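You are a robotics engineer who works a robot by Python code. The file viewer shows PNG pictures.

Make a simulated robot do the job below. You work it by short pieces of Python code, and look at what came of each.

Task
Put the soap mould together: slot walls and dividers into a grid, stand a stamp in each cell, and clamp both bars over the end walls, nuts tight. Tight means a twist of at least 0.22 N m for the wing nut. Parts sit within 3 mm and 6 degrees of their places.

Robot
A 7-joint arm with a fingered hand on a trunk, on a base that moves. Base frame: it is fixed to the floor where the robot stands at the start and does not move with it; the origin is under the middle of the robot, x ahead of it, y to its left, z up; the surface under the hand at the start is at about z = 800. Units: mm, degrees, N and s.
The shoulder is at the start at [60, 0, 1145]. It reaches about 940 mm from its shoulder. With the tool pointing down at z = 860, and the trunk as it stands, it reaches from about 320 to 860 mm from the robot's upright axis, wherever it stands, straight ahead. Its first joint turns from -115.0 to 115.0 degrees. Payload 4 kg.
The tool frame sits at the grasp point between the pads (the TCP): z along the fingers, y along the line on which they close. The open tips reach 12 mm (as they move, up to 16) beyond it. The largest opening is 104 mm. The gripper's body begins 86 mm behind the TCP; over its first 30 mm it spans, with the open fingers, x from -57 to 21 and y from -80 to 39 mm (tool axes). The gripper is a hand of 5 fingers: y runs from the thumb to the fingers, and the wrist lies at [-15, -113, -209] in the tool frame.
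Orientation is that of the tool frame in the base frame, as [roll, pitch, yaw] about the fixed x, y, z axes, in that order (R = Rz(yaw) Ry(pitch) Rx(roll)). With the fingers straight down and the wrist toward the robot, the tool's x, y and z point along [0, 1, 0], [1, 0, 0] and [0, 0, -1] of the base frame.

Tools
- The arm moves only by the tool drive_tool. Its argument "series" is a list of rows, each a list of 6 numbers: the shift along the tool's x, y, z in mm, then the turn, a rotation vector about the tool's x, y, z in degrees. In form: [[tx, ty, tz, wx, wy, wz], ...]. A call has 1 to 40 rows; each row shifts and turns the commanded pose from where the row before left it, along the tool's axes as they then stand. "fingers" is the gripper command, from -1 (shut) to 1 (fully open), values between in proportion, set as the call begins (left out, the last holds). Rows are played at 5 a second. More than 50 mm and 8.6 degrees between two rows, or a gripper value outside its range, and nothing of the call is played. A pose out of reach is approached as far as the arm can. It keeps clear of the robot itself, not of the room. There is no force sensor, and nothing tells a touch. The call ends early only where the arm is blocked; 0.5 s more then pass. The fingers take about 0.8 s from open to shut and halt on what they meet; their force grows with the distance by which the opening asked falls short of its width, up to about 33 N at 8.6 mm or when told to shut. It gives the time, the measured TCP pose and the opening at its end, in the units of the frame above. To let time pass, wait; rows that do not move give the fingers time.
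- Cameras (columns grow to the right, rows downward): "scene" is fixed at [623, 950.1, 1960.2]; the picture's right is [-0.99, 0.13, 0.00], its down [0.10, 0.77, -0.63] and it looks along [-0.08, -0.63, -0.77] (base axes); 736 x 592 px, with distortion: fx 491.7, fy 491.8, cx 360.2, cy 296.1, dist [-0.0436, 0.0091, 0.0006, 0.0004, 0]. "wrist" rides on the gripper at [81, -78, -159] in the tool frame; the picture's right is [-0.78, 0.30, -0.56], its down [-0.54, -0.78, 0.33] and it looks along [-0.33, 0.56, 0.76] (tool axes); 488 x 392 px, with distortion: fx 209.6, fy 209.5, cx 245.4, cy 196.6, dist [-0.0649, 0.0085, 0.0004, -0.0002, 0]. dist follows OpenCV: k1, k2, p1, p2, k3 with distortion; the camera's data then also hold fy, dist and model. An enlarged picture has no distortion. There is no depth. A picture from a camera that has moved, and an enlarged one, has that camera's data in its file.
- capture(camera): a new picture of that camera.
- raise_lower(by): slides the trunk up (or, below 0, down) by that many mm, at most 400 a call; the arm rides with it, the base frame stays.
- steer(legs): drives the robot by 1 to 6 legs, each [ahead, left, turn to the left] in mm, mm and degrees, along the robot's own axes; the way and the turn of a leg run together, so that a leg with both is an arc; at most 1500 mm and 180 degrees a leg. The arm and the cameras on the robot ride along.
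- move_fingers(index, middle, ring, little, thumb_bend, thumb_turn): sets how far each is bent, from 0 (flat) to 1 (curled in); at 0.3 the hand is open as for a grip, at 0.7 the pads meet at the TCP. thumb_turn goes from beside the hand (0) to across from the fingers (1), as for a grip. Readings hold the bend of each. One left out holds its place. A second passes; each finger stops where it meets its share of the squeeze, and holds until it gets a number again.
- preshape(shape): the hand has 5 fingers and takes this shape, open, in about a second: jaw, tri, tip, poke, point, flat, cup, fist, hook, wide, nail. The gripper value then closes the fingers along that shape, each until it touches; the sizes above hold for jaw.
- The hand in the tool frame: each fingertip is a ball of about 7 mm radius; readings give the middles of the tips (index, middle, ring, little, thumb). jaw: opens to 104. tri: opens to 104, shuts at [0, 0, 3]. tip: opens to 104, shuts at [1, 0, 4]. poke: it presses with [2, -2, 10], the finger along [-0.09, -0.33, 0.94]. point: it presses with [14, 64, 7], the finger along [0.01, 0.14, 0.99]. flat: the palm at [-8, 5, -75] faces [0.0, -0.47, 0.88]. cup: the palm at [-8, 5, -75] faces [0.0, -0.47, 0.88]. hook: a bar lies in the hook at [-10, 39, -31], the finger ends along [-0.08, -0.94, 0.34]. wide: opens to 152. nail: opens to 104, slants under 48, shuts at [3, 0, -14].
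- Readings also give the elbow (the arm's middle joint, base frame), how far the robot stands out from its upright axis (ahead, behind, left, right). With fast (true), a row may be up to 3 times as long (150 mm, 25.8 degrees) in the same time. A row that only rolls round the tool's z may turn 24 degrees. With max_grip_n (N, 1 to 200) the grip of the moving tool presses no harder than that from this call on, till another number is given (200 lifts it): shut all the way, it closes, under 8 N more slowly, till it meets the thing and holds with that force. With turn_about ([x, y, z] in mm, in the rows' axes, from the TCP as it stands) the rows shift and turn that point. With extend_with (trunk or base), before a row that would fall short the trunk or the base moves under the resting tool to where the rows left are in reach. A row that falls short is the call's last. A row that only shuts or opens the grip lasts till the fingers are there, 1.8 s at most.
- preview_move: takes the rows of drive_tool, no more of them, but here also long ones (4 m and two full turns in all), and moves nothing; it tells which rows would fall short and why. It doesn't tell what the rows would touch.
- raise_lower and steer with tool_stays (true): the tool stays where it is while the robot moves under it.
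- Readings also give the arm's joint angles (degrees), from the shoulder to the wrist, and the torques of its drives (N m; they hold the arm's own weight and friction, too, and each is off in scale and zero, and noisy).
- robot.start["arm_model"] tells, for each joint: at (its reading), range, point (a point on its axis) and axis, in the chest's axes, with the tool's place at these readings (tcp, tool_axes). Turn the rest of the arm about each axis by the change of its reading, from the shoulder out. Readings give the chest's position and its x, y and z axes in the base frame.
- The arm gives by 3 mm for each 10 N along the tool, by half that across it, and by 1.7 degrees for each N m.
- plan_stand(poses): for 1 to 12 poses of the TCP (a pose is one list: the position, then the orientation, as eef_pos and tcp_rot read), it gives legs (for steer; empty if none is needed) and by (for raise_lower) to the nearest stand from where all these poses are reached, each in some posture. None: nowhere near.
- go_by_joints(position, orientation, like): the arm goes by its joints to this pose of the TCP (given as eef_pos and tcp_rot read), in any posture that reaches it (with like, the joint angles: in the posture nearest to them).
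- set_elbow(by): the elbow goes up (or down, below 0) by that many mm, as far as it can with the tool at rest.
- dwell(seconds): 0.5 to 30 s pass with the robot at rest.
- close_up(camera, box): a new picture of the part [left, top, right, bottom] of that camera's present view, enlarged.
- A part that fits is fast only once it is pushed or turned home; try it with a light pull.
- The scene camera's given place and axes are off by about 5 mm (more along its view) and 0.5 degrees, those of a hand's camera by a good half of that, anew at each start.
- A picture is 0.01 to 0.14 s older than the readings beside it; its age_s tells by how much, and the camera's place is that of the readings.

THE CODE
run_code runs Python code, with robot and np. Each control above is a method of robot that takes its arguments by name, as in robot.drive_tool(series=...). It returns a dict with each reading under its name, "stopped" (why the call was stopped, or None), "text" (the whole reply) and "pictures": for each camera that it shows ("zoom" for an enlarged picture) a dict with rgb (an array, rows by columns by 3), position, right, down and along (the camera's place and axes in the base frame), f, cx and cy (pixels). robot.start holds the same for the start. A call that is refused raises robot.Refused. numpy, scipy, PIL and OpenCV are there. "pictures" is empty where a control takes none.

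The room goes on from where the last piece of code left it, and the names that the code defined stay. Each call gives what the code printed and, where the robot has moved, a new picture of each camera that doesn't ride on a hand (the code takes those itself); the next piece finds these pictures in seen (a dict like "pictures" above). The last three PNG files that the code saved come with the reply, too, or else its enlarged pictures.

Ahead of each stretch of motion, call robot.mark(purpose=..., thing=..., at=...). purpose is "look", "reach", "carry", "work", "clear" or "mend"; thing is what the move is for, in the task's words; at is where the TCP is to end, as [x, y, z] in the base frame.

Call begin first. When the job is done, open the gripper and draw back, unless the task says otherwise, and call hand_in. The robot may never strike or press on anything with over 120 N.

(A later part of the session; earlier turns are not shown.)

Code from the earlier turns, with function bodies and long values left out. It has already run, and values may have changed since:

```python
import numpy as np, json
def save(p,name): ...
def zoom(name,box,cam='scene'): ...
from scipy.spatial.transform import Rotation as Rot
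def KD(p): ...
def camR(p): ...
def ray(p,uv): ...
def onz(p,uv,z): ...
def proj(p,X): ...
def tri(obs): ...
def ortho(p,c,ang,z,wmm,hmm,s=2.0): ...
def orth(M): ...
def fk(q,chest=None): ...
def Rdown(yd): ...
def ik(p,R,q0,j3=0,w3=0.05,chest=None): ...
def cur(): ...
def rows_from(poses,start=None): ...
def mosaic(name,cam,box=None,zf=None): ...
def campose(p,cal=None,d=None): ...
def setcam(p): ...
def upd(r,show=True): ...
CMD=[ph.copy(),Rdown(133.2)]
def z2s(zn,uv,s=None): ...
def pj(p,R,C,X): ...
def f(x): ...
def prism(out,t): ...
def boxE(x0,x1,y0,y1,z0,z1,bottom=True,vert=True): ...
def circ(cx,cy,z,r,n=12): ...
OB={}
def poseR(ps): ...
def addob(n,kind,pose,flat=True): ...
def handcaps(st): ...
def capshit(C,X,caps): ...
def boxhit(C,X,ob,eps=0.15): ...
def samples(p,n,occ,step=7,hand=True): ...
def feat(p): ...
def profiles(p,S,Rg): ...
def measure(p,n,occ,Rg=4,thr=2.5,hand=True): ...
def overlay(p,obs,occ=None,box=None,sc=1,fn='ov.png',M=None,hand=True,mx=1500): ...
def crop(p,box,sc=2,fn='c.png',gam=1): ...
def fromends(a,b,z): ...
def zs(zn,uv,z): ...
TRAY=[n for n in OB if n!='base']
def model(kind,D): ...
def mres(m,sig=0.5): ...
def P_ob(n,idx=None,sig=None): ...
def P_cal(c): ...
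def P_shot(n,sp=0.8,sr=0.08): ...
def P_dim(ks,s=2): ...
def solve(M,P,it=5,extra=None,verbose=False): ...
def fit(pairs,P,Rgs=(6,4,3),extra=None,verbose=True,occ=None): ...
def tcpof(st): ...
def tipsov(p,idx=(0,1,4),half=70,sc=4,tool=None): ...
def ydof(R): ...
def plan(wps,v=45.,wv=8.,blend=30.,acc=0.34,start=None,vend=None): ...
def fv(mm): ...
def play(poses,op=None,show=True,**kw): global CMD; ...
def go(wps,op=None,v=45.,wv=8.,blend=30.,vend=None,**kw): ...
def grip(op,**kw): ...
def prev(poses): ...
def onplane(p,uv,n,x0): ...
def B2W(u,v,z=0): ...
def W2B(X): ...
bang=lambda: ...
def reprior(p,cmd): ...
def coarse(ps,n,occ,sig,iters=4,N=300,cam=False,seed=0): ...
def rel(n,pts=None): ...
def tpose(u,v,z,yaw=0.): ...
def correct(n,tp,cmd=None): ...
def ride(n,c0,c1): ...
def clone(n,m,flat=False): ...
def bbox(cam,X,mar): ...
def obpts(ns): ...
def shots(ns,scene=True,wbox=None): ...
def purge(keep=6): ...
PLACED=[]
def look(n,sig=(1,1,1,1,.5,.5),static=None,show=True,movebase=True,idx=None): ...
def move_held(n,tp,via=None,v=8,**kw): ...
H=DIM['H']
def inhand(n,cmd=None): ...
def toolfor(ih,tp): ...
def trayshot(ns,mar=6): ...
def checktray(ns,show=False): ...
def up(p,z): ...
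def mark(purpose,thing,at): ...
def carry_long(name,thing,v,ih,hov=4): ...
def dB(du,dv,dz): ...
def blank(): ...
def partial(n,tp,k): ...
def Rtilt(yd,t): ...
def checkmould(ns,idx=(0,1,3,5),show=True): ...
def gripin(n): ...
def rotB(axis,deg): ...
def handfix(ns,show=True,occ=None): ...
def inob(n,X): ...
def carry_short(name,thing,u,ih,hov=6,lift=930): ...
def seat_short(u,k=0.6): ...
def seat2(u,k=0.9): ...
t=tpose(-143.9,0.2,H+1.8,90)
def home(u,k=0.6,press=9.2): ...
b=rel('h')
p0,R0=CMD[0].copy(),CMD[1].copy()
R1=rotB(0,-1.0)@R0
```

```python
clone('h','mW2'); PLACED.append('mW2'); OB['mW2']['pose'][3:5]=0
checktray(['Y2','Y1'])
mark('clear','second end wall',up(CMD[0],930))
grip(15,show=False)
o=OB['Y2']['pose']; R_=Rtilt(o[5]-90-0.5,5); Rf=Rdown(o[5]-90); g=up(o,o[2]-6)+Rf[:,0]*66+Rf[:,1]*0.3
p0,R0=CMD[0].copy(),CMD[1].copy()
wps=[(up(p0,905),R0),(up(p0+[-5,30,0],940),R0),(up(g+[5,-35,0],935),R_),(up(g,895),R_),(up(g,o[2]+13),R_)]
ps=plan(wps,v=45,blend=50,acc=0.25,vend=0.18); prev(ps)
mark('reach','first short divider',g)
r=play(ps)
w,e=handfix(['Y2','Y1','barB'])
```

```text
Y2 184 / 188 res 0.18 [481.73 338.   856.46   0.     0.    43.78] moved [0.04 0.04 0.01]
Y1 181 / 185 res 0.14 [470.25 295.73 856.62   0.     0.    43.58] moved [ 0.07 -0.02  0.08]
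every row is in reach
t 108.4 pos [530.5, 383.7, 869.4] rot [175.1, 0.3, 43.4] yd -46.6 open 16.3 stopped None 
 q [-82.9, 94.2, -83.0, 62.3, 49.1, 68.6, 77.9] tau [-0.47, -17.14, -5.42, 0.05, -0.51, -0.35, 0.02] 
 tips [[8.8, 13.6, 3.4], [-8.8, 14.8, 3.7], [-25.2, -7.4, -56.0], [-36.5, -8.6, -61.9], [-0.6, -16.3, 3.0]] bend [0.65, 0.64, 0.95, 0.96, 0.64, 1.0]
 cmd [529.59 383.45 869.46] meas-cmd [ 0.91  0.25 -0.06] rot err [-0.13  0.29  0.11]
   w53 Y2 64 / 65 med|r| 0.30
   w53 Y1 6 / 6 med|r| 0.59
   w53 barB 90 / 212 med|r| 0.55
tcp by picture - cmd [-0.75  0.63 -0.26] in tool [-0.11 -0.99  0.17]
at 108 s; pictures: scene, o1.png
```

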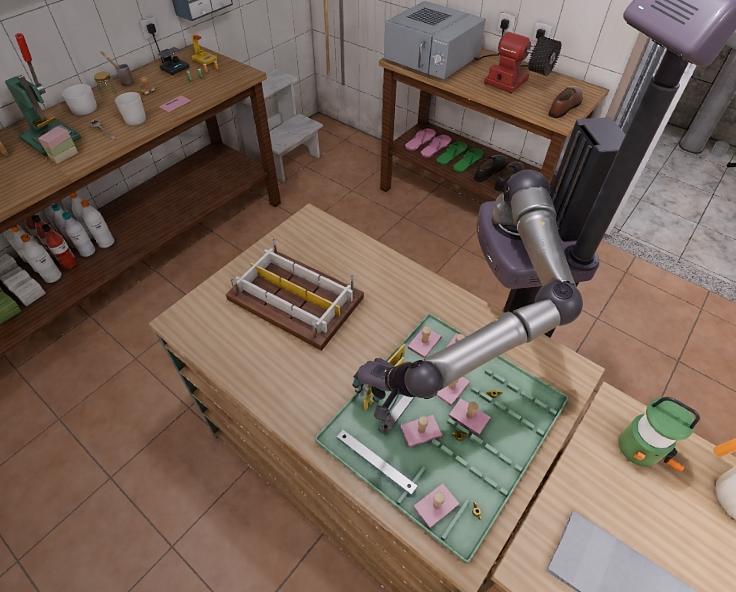

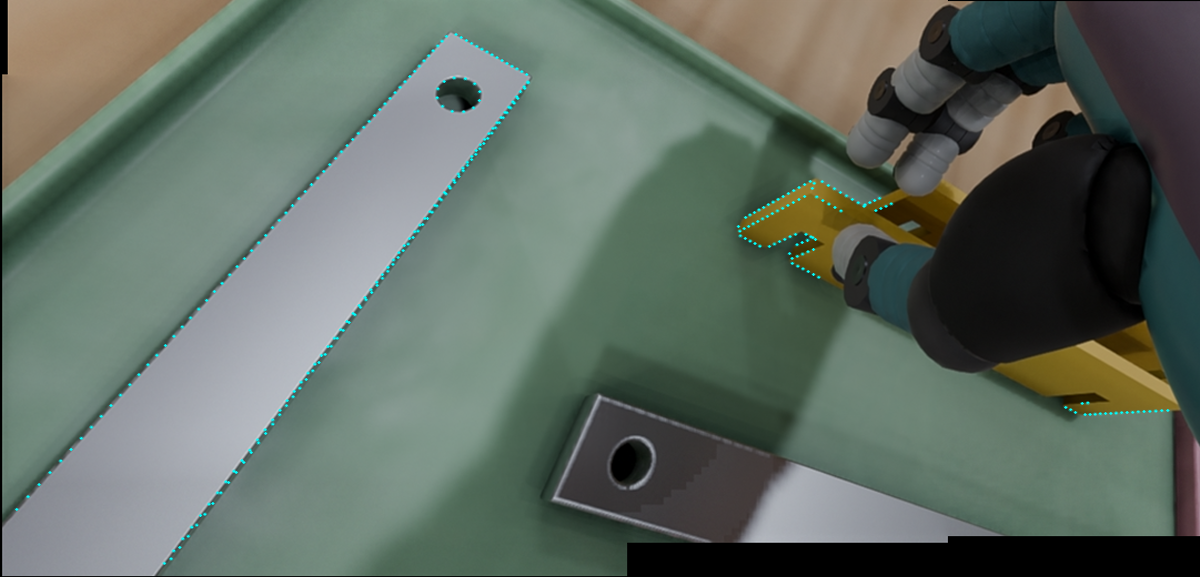

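```python
g2=g+Rf[:,1]*0.7+Rf[:,0]*0.3
r=go([(up(g2,o[2]+8),R_),(g2,R_)],v=8,blend=3)
dz=cur()[0][2]-CMD[0][2]
if dz<2:
    ih=gripin('Y2')
    def lookT(n,sig,refs,show=True,idx=range(6)):
        w,s=shots([n]+refs); occ=[m for m in TRAY if m!=n]
        fit({w['name']:refs},P_shot(w['name'],0.7,0.08),Rgs=(6,4),verbose=False,occ={w['name']:TRAY})
        coarse([w,s],n,occ,sig,iters=4,N=250)
        M,sd=fit({w['name']:[n]+refs,s['name']:[n]},P_shot(w['name'],0.7,0.08)+P_ob(n,idx),Rgs=(4,3,3),verbose=False,occ={w['name']:TRAY,s['name']:TRAY})
        print([(m['shot'],m['ob'],len(m['ids']),round(float(np.median(np.abs(mres(m)))),2)) for m in M]); print(n,OB[n]['pose'],'sd',np.array([sd.get((('ob',n),i),0) for i in range(6)]))
        if show: overlay(w,[n]+refs,TRAY,sc=1.2,fn='o1.png',mx=1200); overlay(s,[n],TRAY,sc=2,fn='o2.png',mx=1100)
        return w,s
    Y20=OB['Y2']['pose'].copy()
    w,s=lookT('Y2',[2,2,1,2,1,2],['barA','barB']); print(OB['Y2']['pose']-Y20)
```

```text
t 109.7 pos [531.9, 384.9, 850.7] rot [175.1, 0.3, 43.4] yd -46.6 open 16.3 stopped None 
 q [-82.3, 95.7, -82.0, 61.2, 49.4, 67.6, 79.3] tau [0.02, -17.2, -4.95, -0.05, -0.53, -0.31, 0.06] 
 tips [[8.8, 13.6, 3.4], [-8.8, 14.8, 3.7], [-25.2, -7.4, -56.0], [-36.5, -8.6, -61.9], [-0.6, -16.3, 3.0]] bend [0.65, 0.64, 0.95, 0.96, 0.64, 1.0]
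 cmd [530.29 383.16 850.46] meas-cmd [1.61 1.74 0.24] rot err [-0.13  0.29  0.11]
t 111.4 pos [531.9, 384.8, 850.5] rot [175.1, 0.3, 43.4] yd -46.6 open 0.1 stopped None 
 q [-82.3, 95.7, -82.0, 61.2, 49.4, 67.6, 79.3] tau [0.01, -17.75, -5.27, 0.14, -0.58, -0.18, 0.03] 
 tips [[7.1, 6.9, 4.0], [-9.8, 4.9, 3.0], [-24.3, -6.6, -61.6], [-35.7, -8.4, -66.9], [2.1, -7.7, 2.2]] bend [0.7, 0.71, 0.99, 1.0, 0.69, 1.0]
 cmd [530.29 383.16 850.46] meas-cmd [1.61 1.64 0.04] rot err [-0.13  0.29  0.11]
[('w54', 'Y2', 28, 1.17), ('w54', 'barA', 114, 0.35), ('w54', 'barB', 105, 0.3), ('s54', 'Y2', 36, 1.28)]
Y2 [484.34 335.89 857.48   4.8   -0.86  42.91] sd [0.12 0.5  0.82 0.33 0.28 0.14]
[ 2.62 -2.11  1.02  4.8  -0.86 -0.87]
at 111 s; pictures: scene, o1.png, o2.png
```

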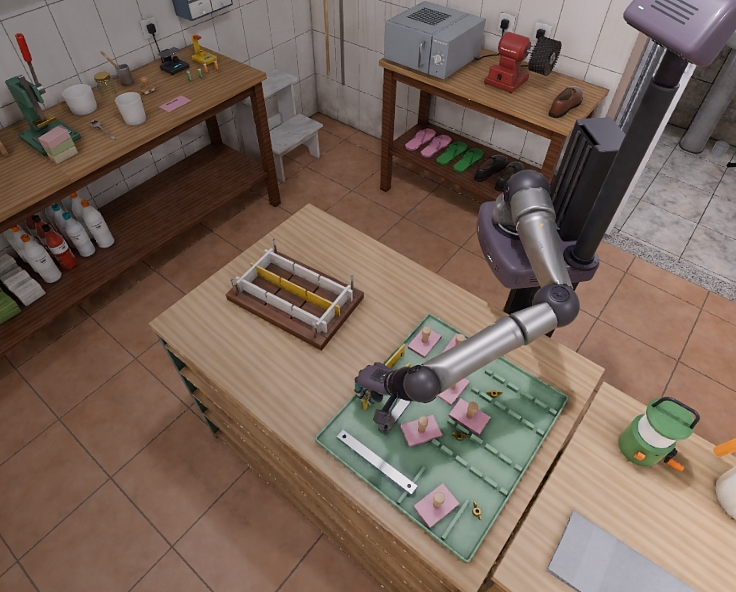

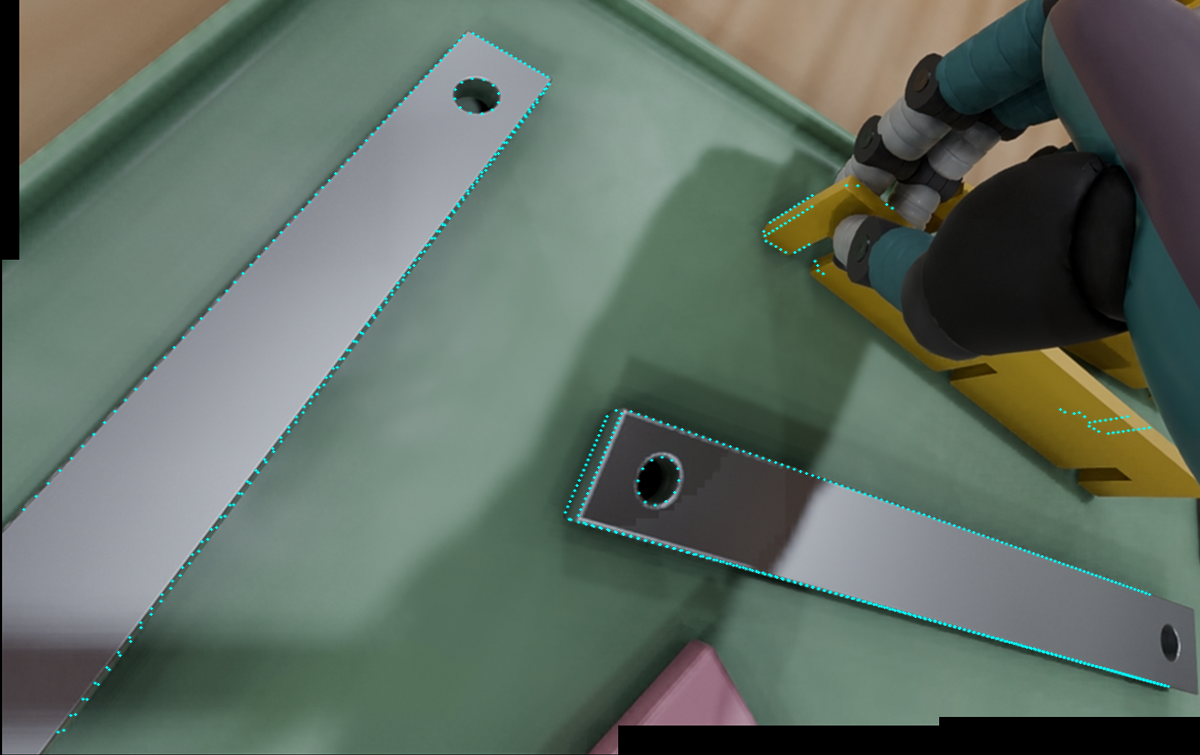

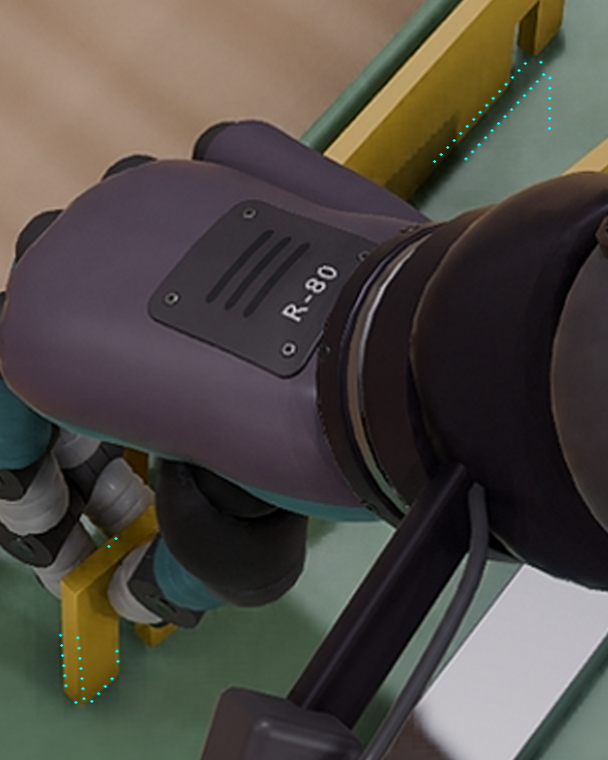

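```python
_handcaps=handcaps
def handcaps(st):
    p=np.array(st['eef_pos']);R=Rot.from_euler('xyz',st['tcp_rot'],degrees=True).as_matrix();T=np.array(st['fingertips']);C=[]
    kn=[[10,24,-84],[-10,26,-84],[-30,22,-88],[-48,16,-94]]
    for i in range(4):
        if T[i,2]>-30:
            k=np.clip((58-T[i,1])/50,0,1.1); dip=T[i]+[0,9*k,-14]; pip=np.array([T[i,0],50-22*k,-36]); C+=[(kn[i],pip,12),(pip,dip,10.5),(dip,T[i],9)]
        else: mid=np.array([kn[i][0],20,-44]); C+=[(kn[i],mid,12),(mid,T[i],11)]
    k=np.clip((59+T[4,1])/50,0,1.1); ip=T[4]+[0,-12*k,-19]; mc=np.array([2,T[4,1]*.45-27,-48]); C+=[([5,-30,-98],mc,16),(mc,ip,11.5),(ip,T[4],9.5)]
    C+=[([-4,-50,-130],[0,14,-90],22),([-30,-50,-130],[-38,10,-94],22),([-15,-113,-209],[-15,-62,-141],39)]
    out=[(p+R@np.array(a,float),p+R@np.array(b,float),r) for a,b,r in C]
    w_=p+R@[-15,-113,-209]; arm=[(w_,np.array(st['elbow']),50),(np.array(st['elbow']),np.array(st['chest position'])+np.array(st['chest axes'][0])*60,60),(w_,p+R@[88,-88,-172],13),(p+R@[84,-82,-165],p+R@[88,-88,-174],22)]
    return out,arm
best=None
for dy in (-9,-12,-15):
    o=OB['Y2']['pose']; o[:]=Y20; piv=up(CMD[0]-Rf[:,1]*1.2,o[2]); o[:3]=piv+rotB(2,dy)@(Y20[:3]+Rf[:,1]*(-0.5)-piv); o[5]+=dy
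    sc=coarse([w,s],'Y2',[m for m in TRAY if m!='Y2'],[2,2,1,2,1,2],iters=4,N=250); print(dy,sc,o)
    if best is None or sc>best[0]: best=(sc,o.copy())
OB['Y2']['pose'][:]=best[1]
M,sd=fit({w['name']:['Y2'],s['name']:['Y2']},P_ob('Y2',range(6)),Rgs=(4,3,3),occ={w['name']:TRAY,s['name']:TRAY}); print(OB['Y2']['pose'],sd.values())
overlay(w,['Y2'],TRAY,sc=2,fn='o1.png',mx=1200); overlay(s,['Y2','Y1'],TRAY,sc=2,fn='o2.png',mx=1100);
```

```text
-9 13.60658165811342 [475.62 346.5  856.46   1.14  -0.39  34.45]
-12 13.607096830305345 [475.58 346.43 856.41   1.1   -0.36  34.43]
-15 13.592232412987393 [475.59 346.43 856.37   1.06  -0.28  34.41]
   w54 Y2 136 / 140 med|r| 0.24
   s54 Y2 35 / 38 med|r| 0.45
[475.68 346.36 856.27   1.35  -0.34  34.39] dict_values([np.float64(0.062166573133879466), np.float64(0.2045737050974476), np.float64(0.3003251021704242), np.float64(0.13031039255288906), np.float64(0.1284895996624625), np.float64(0.06119202212950588)])
at 111 s; pictures: o1.png, o2.png
```

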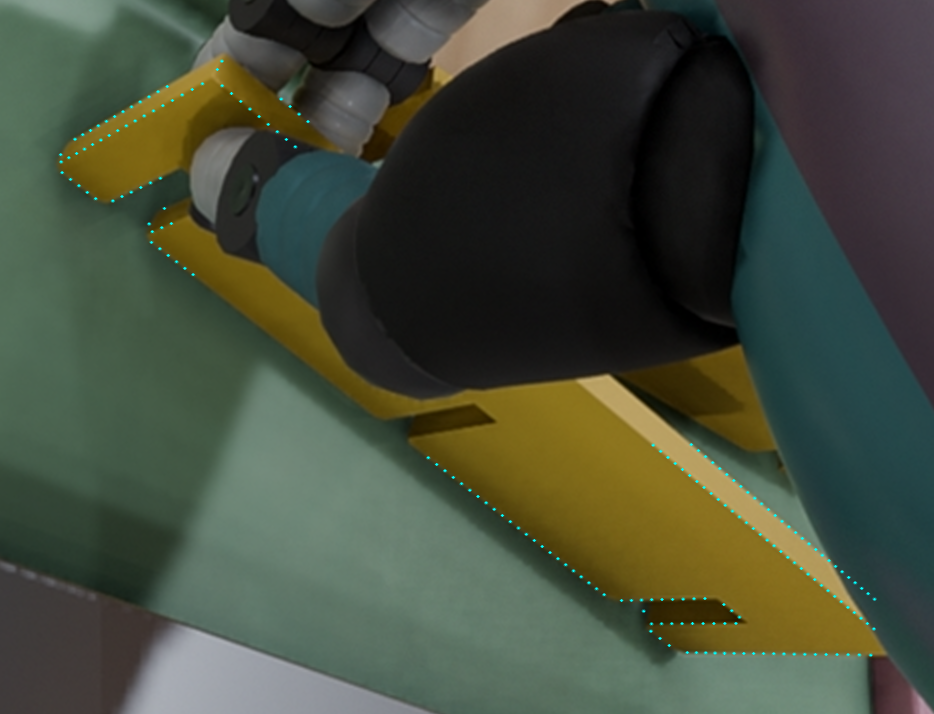

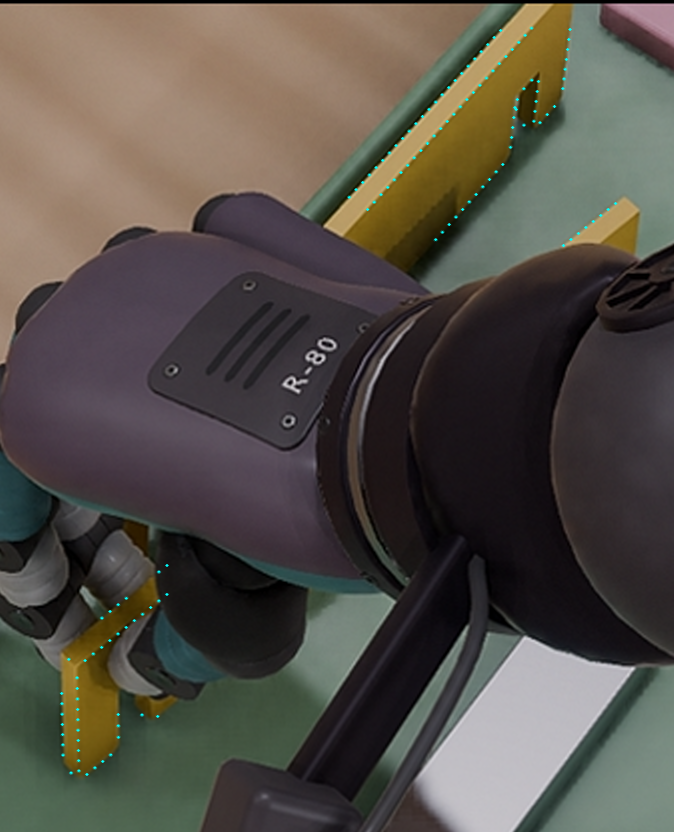

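```python
o=OB['Y2']['pose']; t=o.copy(); t[:3]-=Rf[:,1]*11; t[3:5]=0; t[2]=856.4
tm=t.copy(); tm[2]+=1.5; t0_=o.copy(); t0_[2]+=1.5
mark('work','first short divider',correct('Y2',t)[0])
move_held('Y2',t,via=[t0_,tm],v=4)
w,s=lookT('Y2',[1,1,1,1,.5,1],['barA','barB'])
```

```text
t 113.1 pos [523.7, 390.8, 851.4] rot [173.9, 0.5, 43.4] yd -46.5 open 0.1 stopped None 
 q [-83.2, 96.2, -82.4, 60.3, 48.3, 68.9, 80.9] tau [-0.42, -17.25, -4.83, -0.03, -0.57, -0.13, 0.07] 
 tips [[9.9, 6.8, 4.1], [-9.8, 4.9, 3.0], [-25.2, -5.2, -65.6], [-37.6, -5.5, -71.5], [1.6, -6.8, 2.3]] bend [0.7, 0.71, 1.0, 1.0, 0.69, 1.0]
 cmd [522.73 390.96 850.22] meas-cmd [ 0.97 -0.16  1.18] rot err [0.17 0.09 0.12]
[('w55', 'Y2', 81, 0.71), ('w55', 'barA', 298, 0.54), ('w55', 'barB', 105, 0.63), ('s55', 'Y2', 40, 0.77)]
Y2 [469.48 350.55 855.51   0.11  -0.89  37.06] sd [0.08 0.23 0.36 0.17 0.14 0.07]
at 113 s; pictures: scene, o1.png, o2.png
```

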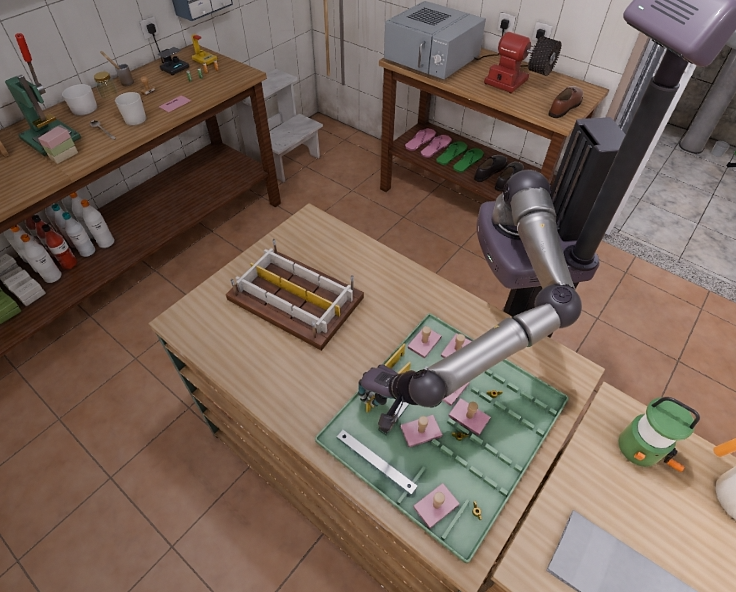

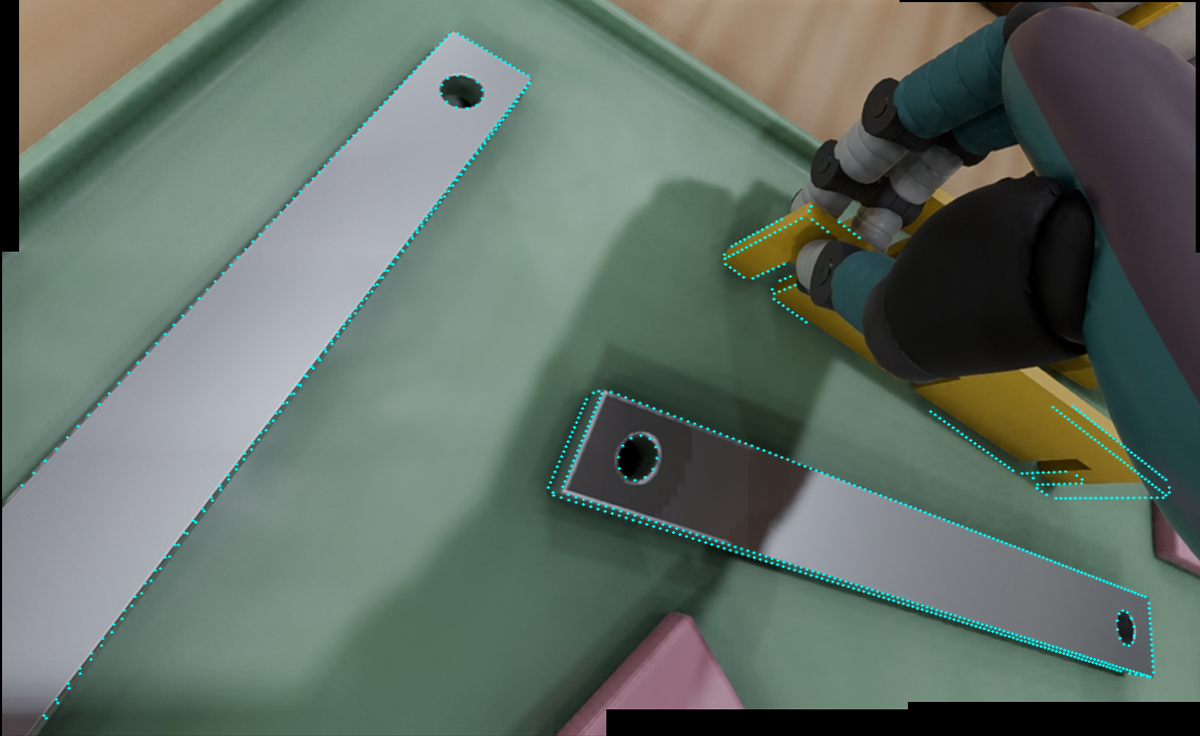

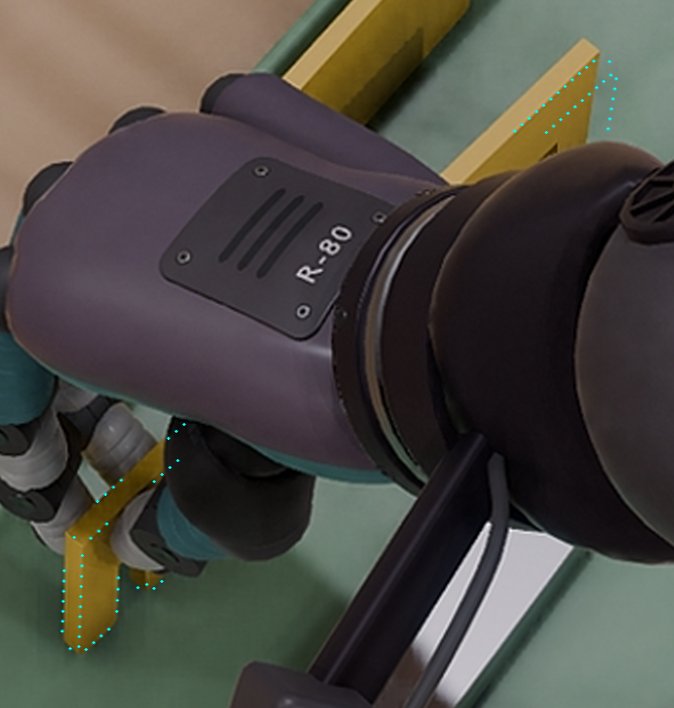

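```python
grip(12)
o=OB['Y2']['pose']; o[2:5]=[856.46,0,0]; o[5]=39; o[:2]+=[1.3,-1.7]
w,s=lookT('Y2',[3,3,0,0,0,3],['barA','barB'],idx=[0,1,3,5])
print('tcp in Y2 frame',inob('Y2',CMD[0]))
```

```text
t 114.6 pos [523.5, 390.9, 850.9] rot [173.9, 0.5, 43.4] yd -46.5 open 13.4 stopped None 
 q [-83.3, 96.2, -82.3, 60.3, 48.4, 68.9, 81.0] tau [-0.21, -17.65, -5.15, 0.28, -0.6, -0.15, 0.03] 
 tips [[8.8, 13.9, 4.1], [-8.9, 12.7, 4.0], [-24.6, -7.4, -57.4], [-35.4, -8.7, -61.9], [0.1, -13.6, 3.3]] bend [0.66, 0.65, 0.96, 0.96, 0.65, 1.0]
 cmd [522.73 390.96 850.22] meas-cmd [ 0.77 -0.06  0.68] rot err [0.17 0.09 0.12]
[('w56', 'Y2', 111, 0.37), ('w56', 'barA', 298, 0.56), ('w56', 'barB', 105, 0.49), ('s56', 'Y2', 67, 0.33)]
Y2 [471.08 349.37 856.46  -0.13  -0.    39.01] sd [0.07 0.08 0.   0.12 0.   0.04]
tcp in Y2 frame [66.31 -0.19 -6.24]
at 115 s; pictures: scene, o1.png, o2.png
```

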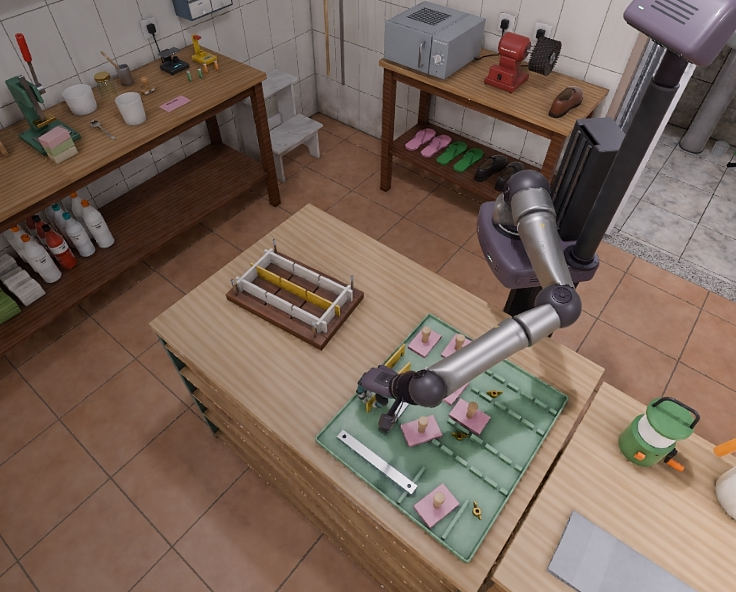

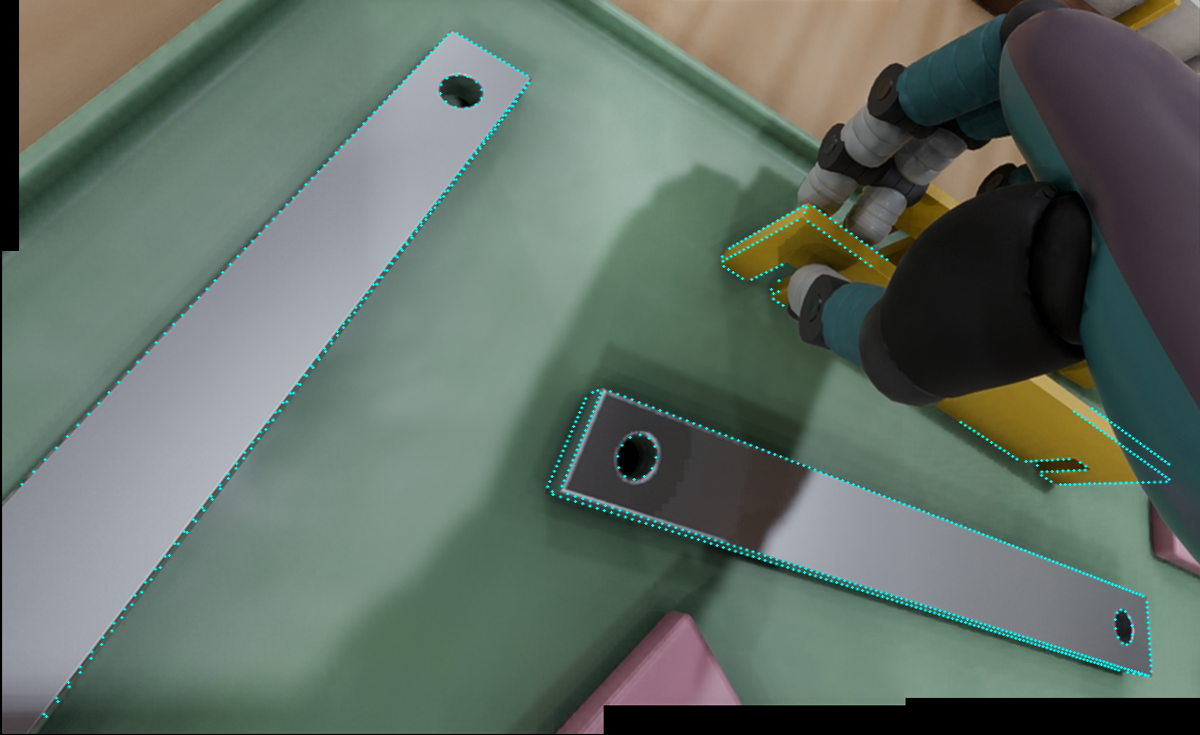

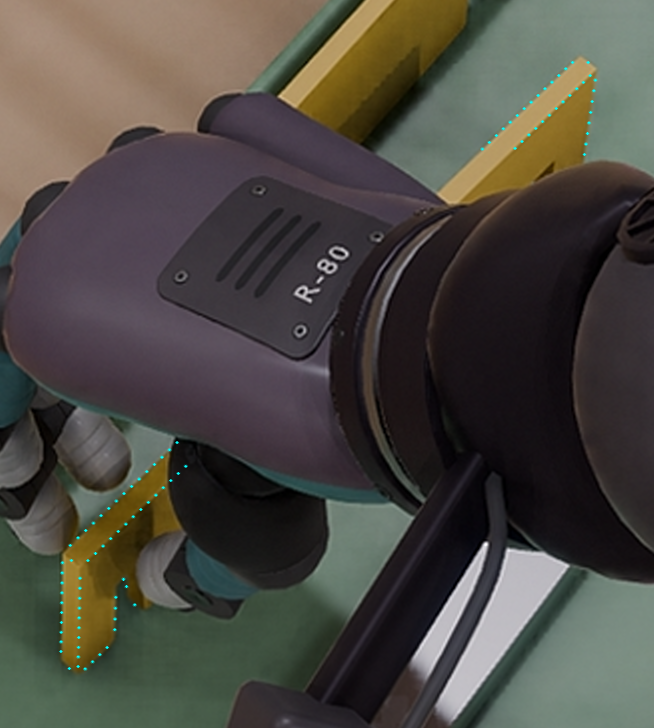

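```python
o=OB['Y2']['pose']; o[3]=0
def ofrm(n,x,y,z): o=OB[n]['pose']; return o[:3]+poseR(o)@np.array([x,y,z],float)
R_=Rtilt(o[5]-90,5)
g=ofrm('Y2',-25,0,-6)
mark('reach','first short divider',g)
r=go([(ofrm('Y2',66.3,0,4),Rtilt(o[5]-90+2,5.5)),(ofrm('Y2',50,0,5),R_),(ofrm('Y2',-15,0,4),R_),(g,R_)],v=16,blend=8)
w,s=lookT('Y2',[1,1,0,0,0,1],['barA','Y1'],idx=[0,1,3,5]); print('tcp in Y2 frame',inob('Y2',CMD[0]))
```

```text
t 116.9 pos [451.1, 333.5, 851.4] rot [175.1, 0.0, 39.1] yd -50.9 open 13.4 stopped None 
 q [-96.2, 94.2, -79.3, 82.7, 51.4, 64.2, 77.5] tau [-0.63, -14.83, -5.36, 0.84, -0.51, -0.33, 0.02] 
 tips [[8.8, 13.9, 4.1], [-8.9, 12.7, 4.0], [-24.4, -7.2, -55.6], [-35.4, -8.7, -61.9], [0.1, -13.6, 3.3]] bend [0.66, 0.65, 0.95, 0.96, 0.65, 1.0]
 cmd [451.65 333.63 850.46] meas-cmd [-0.55 -0.13  0.94] rot err [0.08 0.06 0.09]
[('w57', 'Y2', 197, 0.25), ('w57', 'barA', 377, 0.67), ('w57', 'Y1', 89, 0.15), ('s57', 'Y2', 139, 0.29)]
Y2 [471.07 349.41 856.46  -0.08   0.    38.96] sd [0.06 0.07 0.   0.1  0.   0.06]
tcp in Y2 frame [-25.02  -0.05  -6.  ]
at 117 s; pictures: scene, o1.png, o2.png
```

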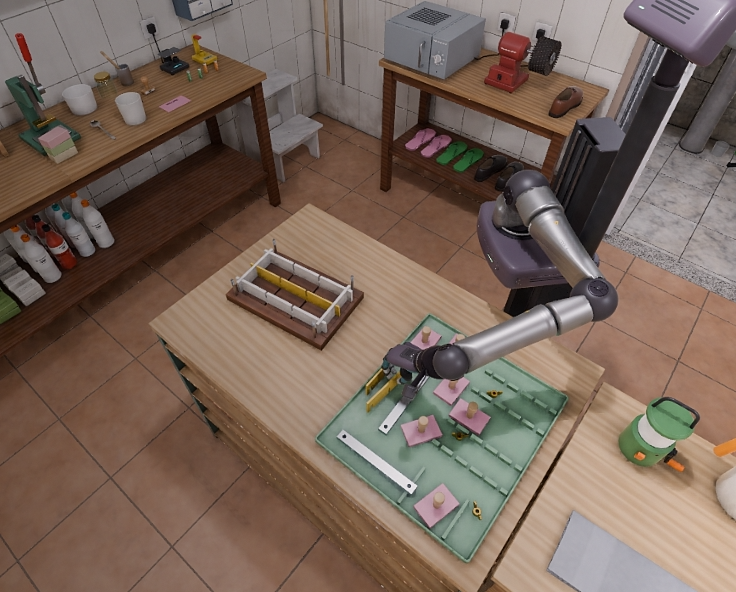

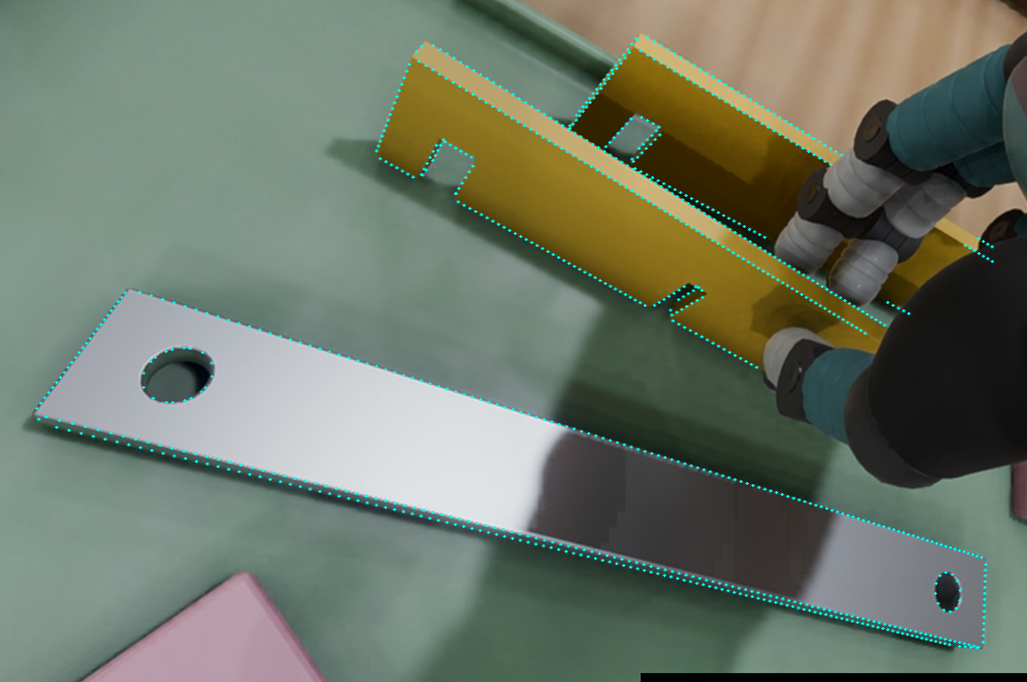

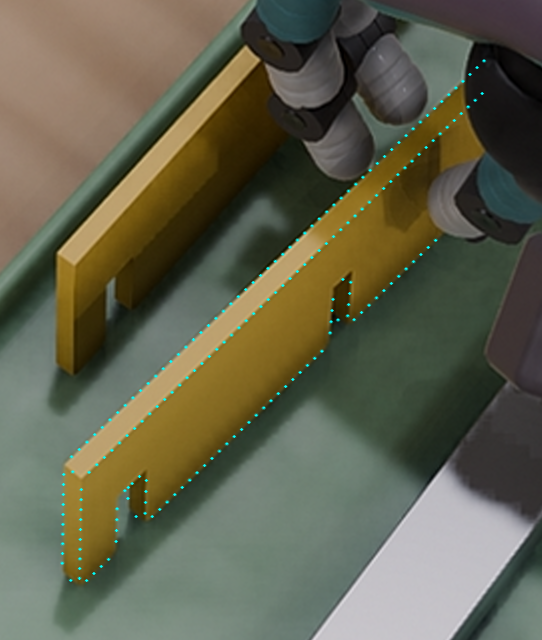

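```python
Y20=OB['Y2']['pose'].copy()
grip(0,max_grip_n=15)
w,s=lookT('Y2',[2,2,1,2,1,3],['barA','Y1'],show=False); print(OB['Y2']['pose']-Y20)
ih=inhand('Y2'); print(ih[0],Rot.from_matrix(ih[1]).as_euler('xyz',degrees=True))
checkmould(PLACED,idx=(0,1,5),show=False)
overlay(w,['Y2','Y1'],TRAY,sc=1.2,fn='o1.png',mx=1000);
```

```text
t 118.6 pos [451.2, 333.2, 851.2] rot [175.0, 0.1, 39.1] yd -50.9 open 1.9 stopped None 
 q [-96.2, 94.3, -79.3, 82.7, 51.3, 64.2, 77.5] tau [-0.22, -15.13, -5.6, 0.33, -0.56, -0.25, 0.02] 
 tips [[9.2, 5.7, 3.9], [-9.0, 6.3, 3.8], [-25.1, -7.3, -62.3], [-36.7, -7.2, -67.4], [-0.4, -7.4, 0.7]] bend [0.7, 0.7, 1.0, 1.0, 0.69, 1.0]
 cmd [451.65 333.63 850.46] meas-cmd [-0.45 -0.43  0.74] rot err [-0.06  0.08  0.09]
[('w58', 'Y2', 195, 0.3), ('w58', 'barA', 379, 0.53), ('w58', 'Y1', 85, 0.15), ('s58', 'Y2', 133, 0.34)]
Y2 [470.89 349.86 857.36  -0.04   0.37  38.62] sd [0.08 0.13 0.21 0.11 0.14 0.07]
[-0.19  0.45  0.9   0.04  0.37 -0.34]
[25.16  0.1  -6.92] [-175.04   -0.4     0.36]
base moved [-0.03 -0.04  0.  ]
mL3 202 / 203 res 0.14 [ -0.34 -66.53  42.15] [ 0.    0.   -0.06]
mL2 195 / 207 res 0.19 [-0.31 -0.05 42.15] [ 0.    0.   -0.08]
mL1 210 / 210 res 0.15 [-0.45 66.42 42.15] [ 0.    0.   -0.07]
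mW1 111 / 113 res 0.16 [143.98  -0.34  42.01] [ 0.    0.   89.91]
mW2 110 / 112 res 0.14 [-143.52   -0.2    41.96] [ 0.    0.   89.97]
at 119 s; pictures: scene, o1.png
```

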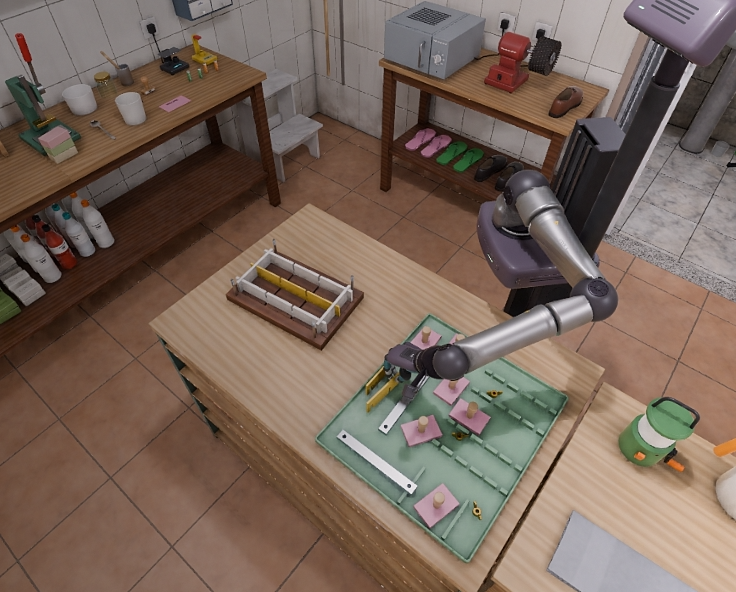

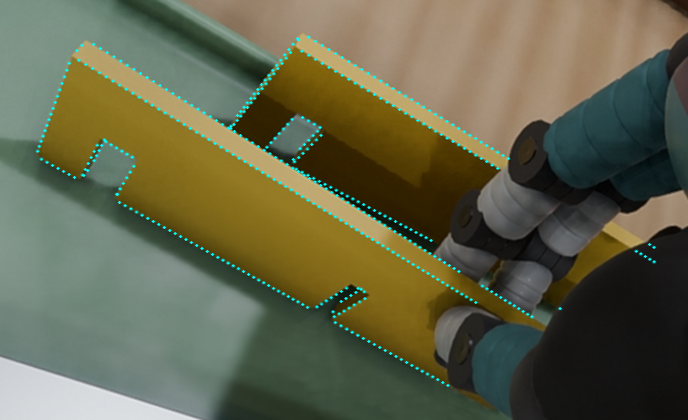

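```python
w,s=carry_short('Y2','first short divider',47.2,ih,hov=5)
IH=inhand('h'); print(IH[0],Rot.from_matrix(IH[1]).as_euler('xyz',degrees=True))
```

```text
every row is in reach
t 123.3 pos [721.2, -48.4, 920.4] rot [174.9, -0.1, 51.2] yd -38.8 open 1.9 stopped None 
 q [-36.7, 74.8, -65.5, 76.9, 61.2, 28.8, 10.5] tau [-0.56, -17.43, -5.2, -3.13, 0.02, -1.24, -0.01] 
 tips [[9.2, 5.7, 3.9], [-9.0, 6.3, 3.8], [-25.5, -4.3, -65.6], [-37.0, -5.1, -70.9], [-0.4, -7.4, 0.7]] bend [0.7, 0.7, 1.0, 1.0, 0.69, 1.0]
 cmd [720.92 -48.94 919.47] meas-cmd [0.28 0.54 0.93] rot err [-0.3   0.06 -0.05]
shot w60 d [-0.31 -0.28 -0.11  0.02  0.06  0.05] base moved [ 0.05  0.04 -0.01] [('w60', 'base', 777, 0.6), ('w60', 'h', 187, 0.2), ('s60', 'base', 765, 0.2), ('s60', 'h', 136, 0.29)]
h in base frame [47.51  1.58 94.69] angles [ 0.18  1.55 90.14] sd [0.1  0.15 0.18 0.12 0.11 0.06]
 bottom ends/mid [[47.56, -82.03, 47.58], [47.35, 0.25, 45.35], [47.15, 82.53, 43.11]]
[26.79  0.29 -5.21] [-174.85   -1.94    0.09]
at 123 s; pictures: scene, o1.png, o2.png
```

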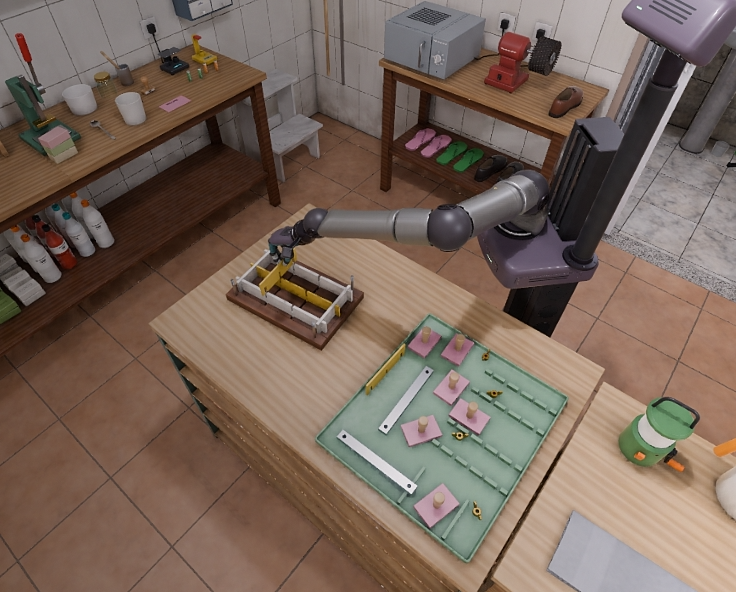

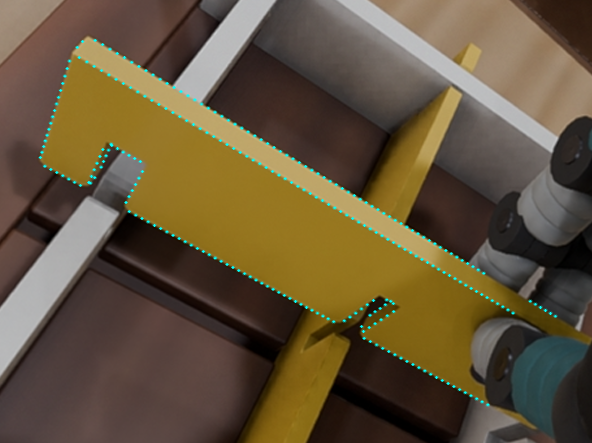

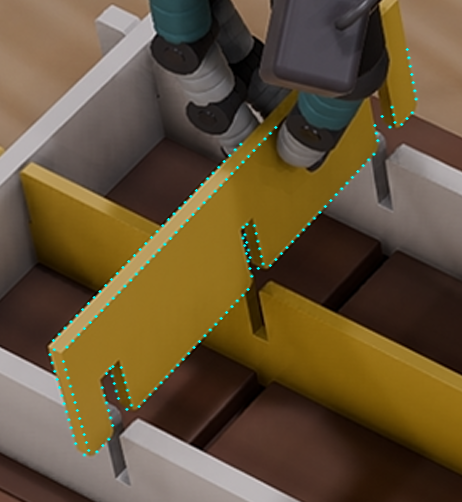

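```python
def tshort(u,vb,zb_,pitch=0.3,yaw=89.95):
    t=tpose(u,vb+H*np.sin(np.radians(pitch)),zb_+H,yaw); t[4]=pitch; return t
move_held('h',tshort(47.2,-0.2,20),via=[tshort(47.2,-0.2,43.5)],v=6,wv=1.5)
w,s=look('h',show=False); blank()
```

```text
t 125.1 pos [720.8, -49.8, 892.5] rot [174.9, -1.7, 51.2] yd -39.0 open 1.8 stopped None 
 q [-35.2, 75.6, -61.7, 77.4, 63.4, 24.7, 8.9] tau [-0.32, -16.89, -4.97, -3.37, 0.01, -1.23, 0.04] 
 tips [[8.6, 6.0, 3.1], [-9.0, 6.3, 3.8], [-25.5, -4.3, -65.6], [-37.0, -5.1, -70.9], [-0.4, -7.4, 0.7]] bend [0.7, 0.7, 1.0, 1.0, 0.69, 1.0]
 cmd [719.75 -49.79 893.56] meas-cmd [ 1.05 -0.01 -1.06] rot err [ 0.09 -0.01  0.14]
shot w61 d [-0.85 -0.33 -0.09  0.07  0.09  0.01] base moved [-0.02  0.02  0.01] [('w61', 'base', 719, 0.41), ('w61', 'h', 184, 0.16), ('s61', 'base', 757, 0.19), ('s61', 'h', 107, 0.24)]
h in base frame [47.49  0.29 69.31] angles [ 0.14 -1.17 90.34] sd [0.1  0.14 0.2  0.12 0.13 0.07]
 bottom ends/mid [[47.85, -80.99, 18.27], [47.36, 1.3, 19.96], [46.87, 83.59, 21.64]]
at 125 s; pictures: scene, o1.png
```

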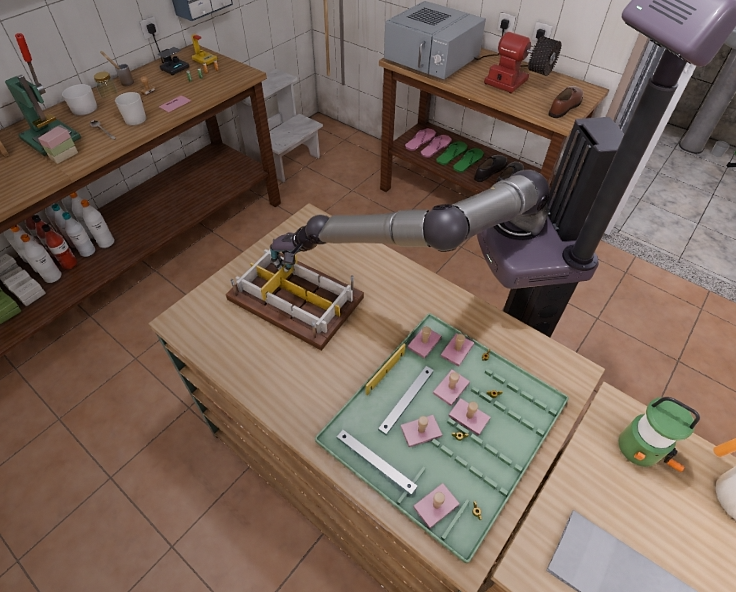

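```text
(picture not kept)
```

```python
move_held('h',tshort(47.3,-0.1,19.3,0.2,90.05),v=2,wv=0.8)
w,s=look('h',show=False); blank()
```

```text
t 126.3 pos [721.0, -48.8, 893.0] rot [174.6, -0.3, 50.9] yd -39.1 open 1.8 stopped None 
 q [-36.0, 76.9, -63.3, 76.8, 62.2, 26.0, 11.1] tau [-0.53, -16.93, -5.33, -2.88, -0.08, -1.23, -0.01] 
 tips [[8.6, 6.0, 3.1], [-9.0, 6.3, 3.8], [-25.5, -4.3, -65.6], [-37.0, -5.1, -70.9], [-0.4, -7.4, 0.7]] bend [0.7, 0.7, 1.0, 1.0, 0.69, 1.0]
 cmd [719.28 -49.87 893.56] meas-cmd [ 1.72  1.07 -0.56] rot err [-0.03 -0.11  0.13]
shot w62 d [-0.03 -0.16  0.15 -0.01  0.1  -0.04] base moved [-0.01  0.    0.  ] [('w62', 'base', 683, 0.51), ('w62', 'h', 172, 0.1), ('s62', 'base', 757, 0.2), ('s62', 'h', 108, 0.3)]
h in base frame [47.13 -0.33 68.09] angles [ 0.13  0.08 90.27] sd [0.11 0.15 0.22 0.12 0.14 0.08]
 bottom ends/mid [[47.41, -82.72, 18.84], [47.02, -0.41, 18.72], [46.63, 81.9, 18.6]]
at 126 s; pictures: scene, o1.png
```

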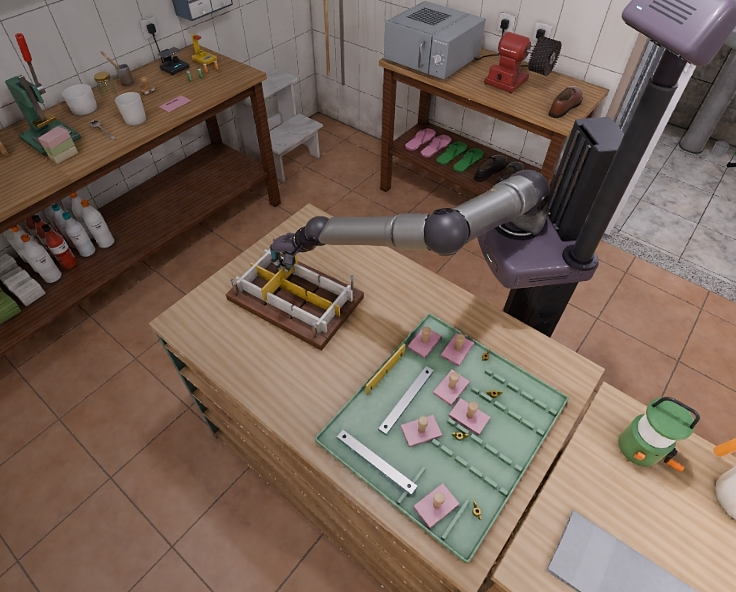

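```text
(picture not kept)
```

```python
def through(u,vb=-0.2,yaw=89.85):
    c0=[CMD[0].copy(),CMD[1].copy()]; zb0=rel('h')[1,2]
    ps=[correct('h',tshort(u,vb,z,0.25,yaw)) for z in (min(zb0,19)-0.5,16.8,15,13)]
    play(ps); ride('h',c0,ps[-1]); dz=cur()[0][2]-CMD[0][2]
    if dz>2.5: print('BLOCKED',dz); return False
    move_held('h',tshort(u+0.1,vb-0.15,1.8,0.5,yaw),v=4); return True
ok=through(47.25)
w,s=look('h',sig=(1,1,3,1,1.5,.5),show=not ok)
if ok: blank()
```

```text
t 127.5 pos [720.7, -49.7, 888.7] rot [174.8, 0.0, 50.5] yd -39.5 open 1.8 stopped None 
 q [-36.1, 77.7, -63.6, 76.5, 61.9, 26.1, 12.2] tau [-0.18, -16.72, -4.97, -2.96, -0.02, -1.16, 0.05] 
 tips [[8.6, 6.0, 3.1], [-9.0, 6.3, 3.8], [-25.5, -4.3, -65.6], [-37.0, -5.1, -70.9], [-0.4, -7.4, 0.7]] bend [0.7, 0.7, 1.0, 1.0, 0.69, 1.0]
 cmd [719.44 -49.57 887.91] meas-cmd [ 1.26 -0.13  0.79] rot err [0.08 0.23 0.15]
t 129.1 pos [721.0, -49.2, 878.6] rot [174.8, 0.1, 50.5] yd -39.5 open 1.8 stopped None 
 q [-36.3, 79.4, -64.3, 76.0, 64.0, 26.3, 11.7] tau [-0.58, -16.95, -5.54, -3.05, -0.1, -1.04, 0.07] 
 tips [[8.6, 6.0, 3.1], [-9.0, 6.3, 3.8], [-25.5, -4.3, -65.6], [-37.0, -5.1, -70.9], [-0.4, -7.4, 0.7]] bend [0.7, 0.7, 1.0, 1.0, 0.69, 1.0]
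 cmd [719.55 -49.6  876.83] meas-cmd [1.45 0.4  1.77] rot err [0.19 0.14 0.15]
shot w63 d [ 0.17  0.31 -0.34  0.04  0.1   0.05] base moved [ 0.07 -0.03 -0.01] [('w63', 'base', 611, 0.48), ('w63', 'h', 162, 0.33), ('s63', 'base', 736, 0.21), ('s63', 'h', 95, 0.26)]
h in base frame [47.45 -0.17 52.22] angles [ 0.12  0.31 90.22] sd [0.11 0.15 0.22 0.12 0.15 0.08]
 bottom ends/mid [[47.67, -82.75, 3.3], [47.36, -0.44, 2.86], [47.04, 81.87, 2.42]]
at 129 s; pictures: scene, o1.png
```

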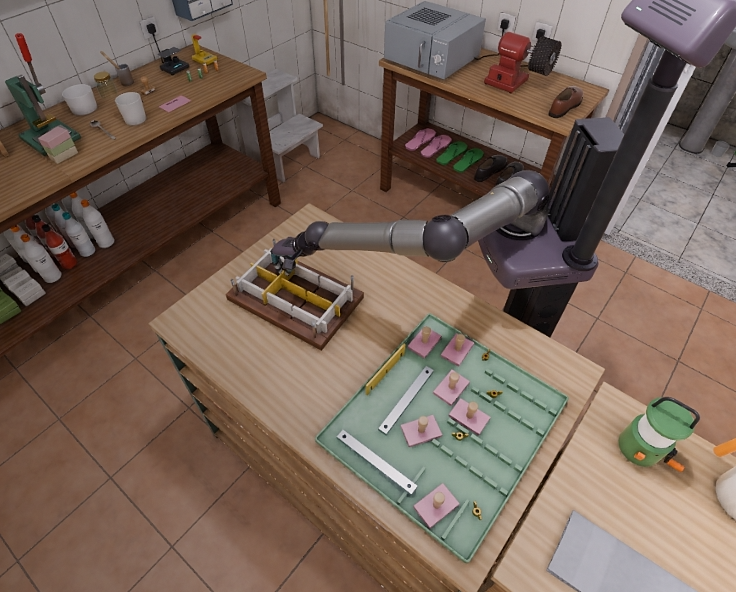

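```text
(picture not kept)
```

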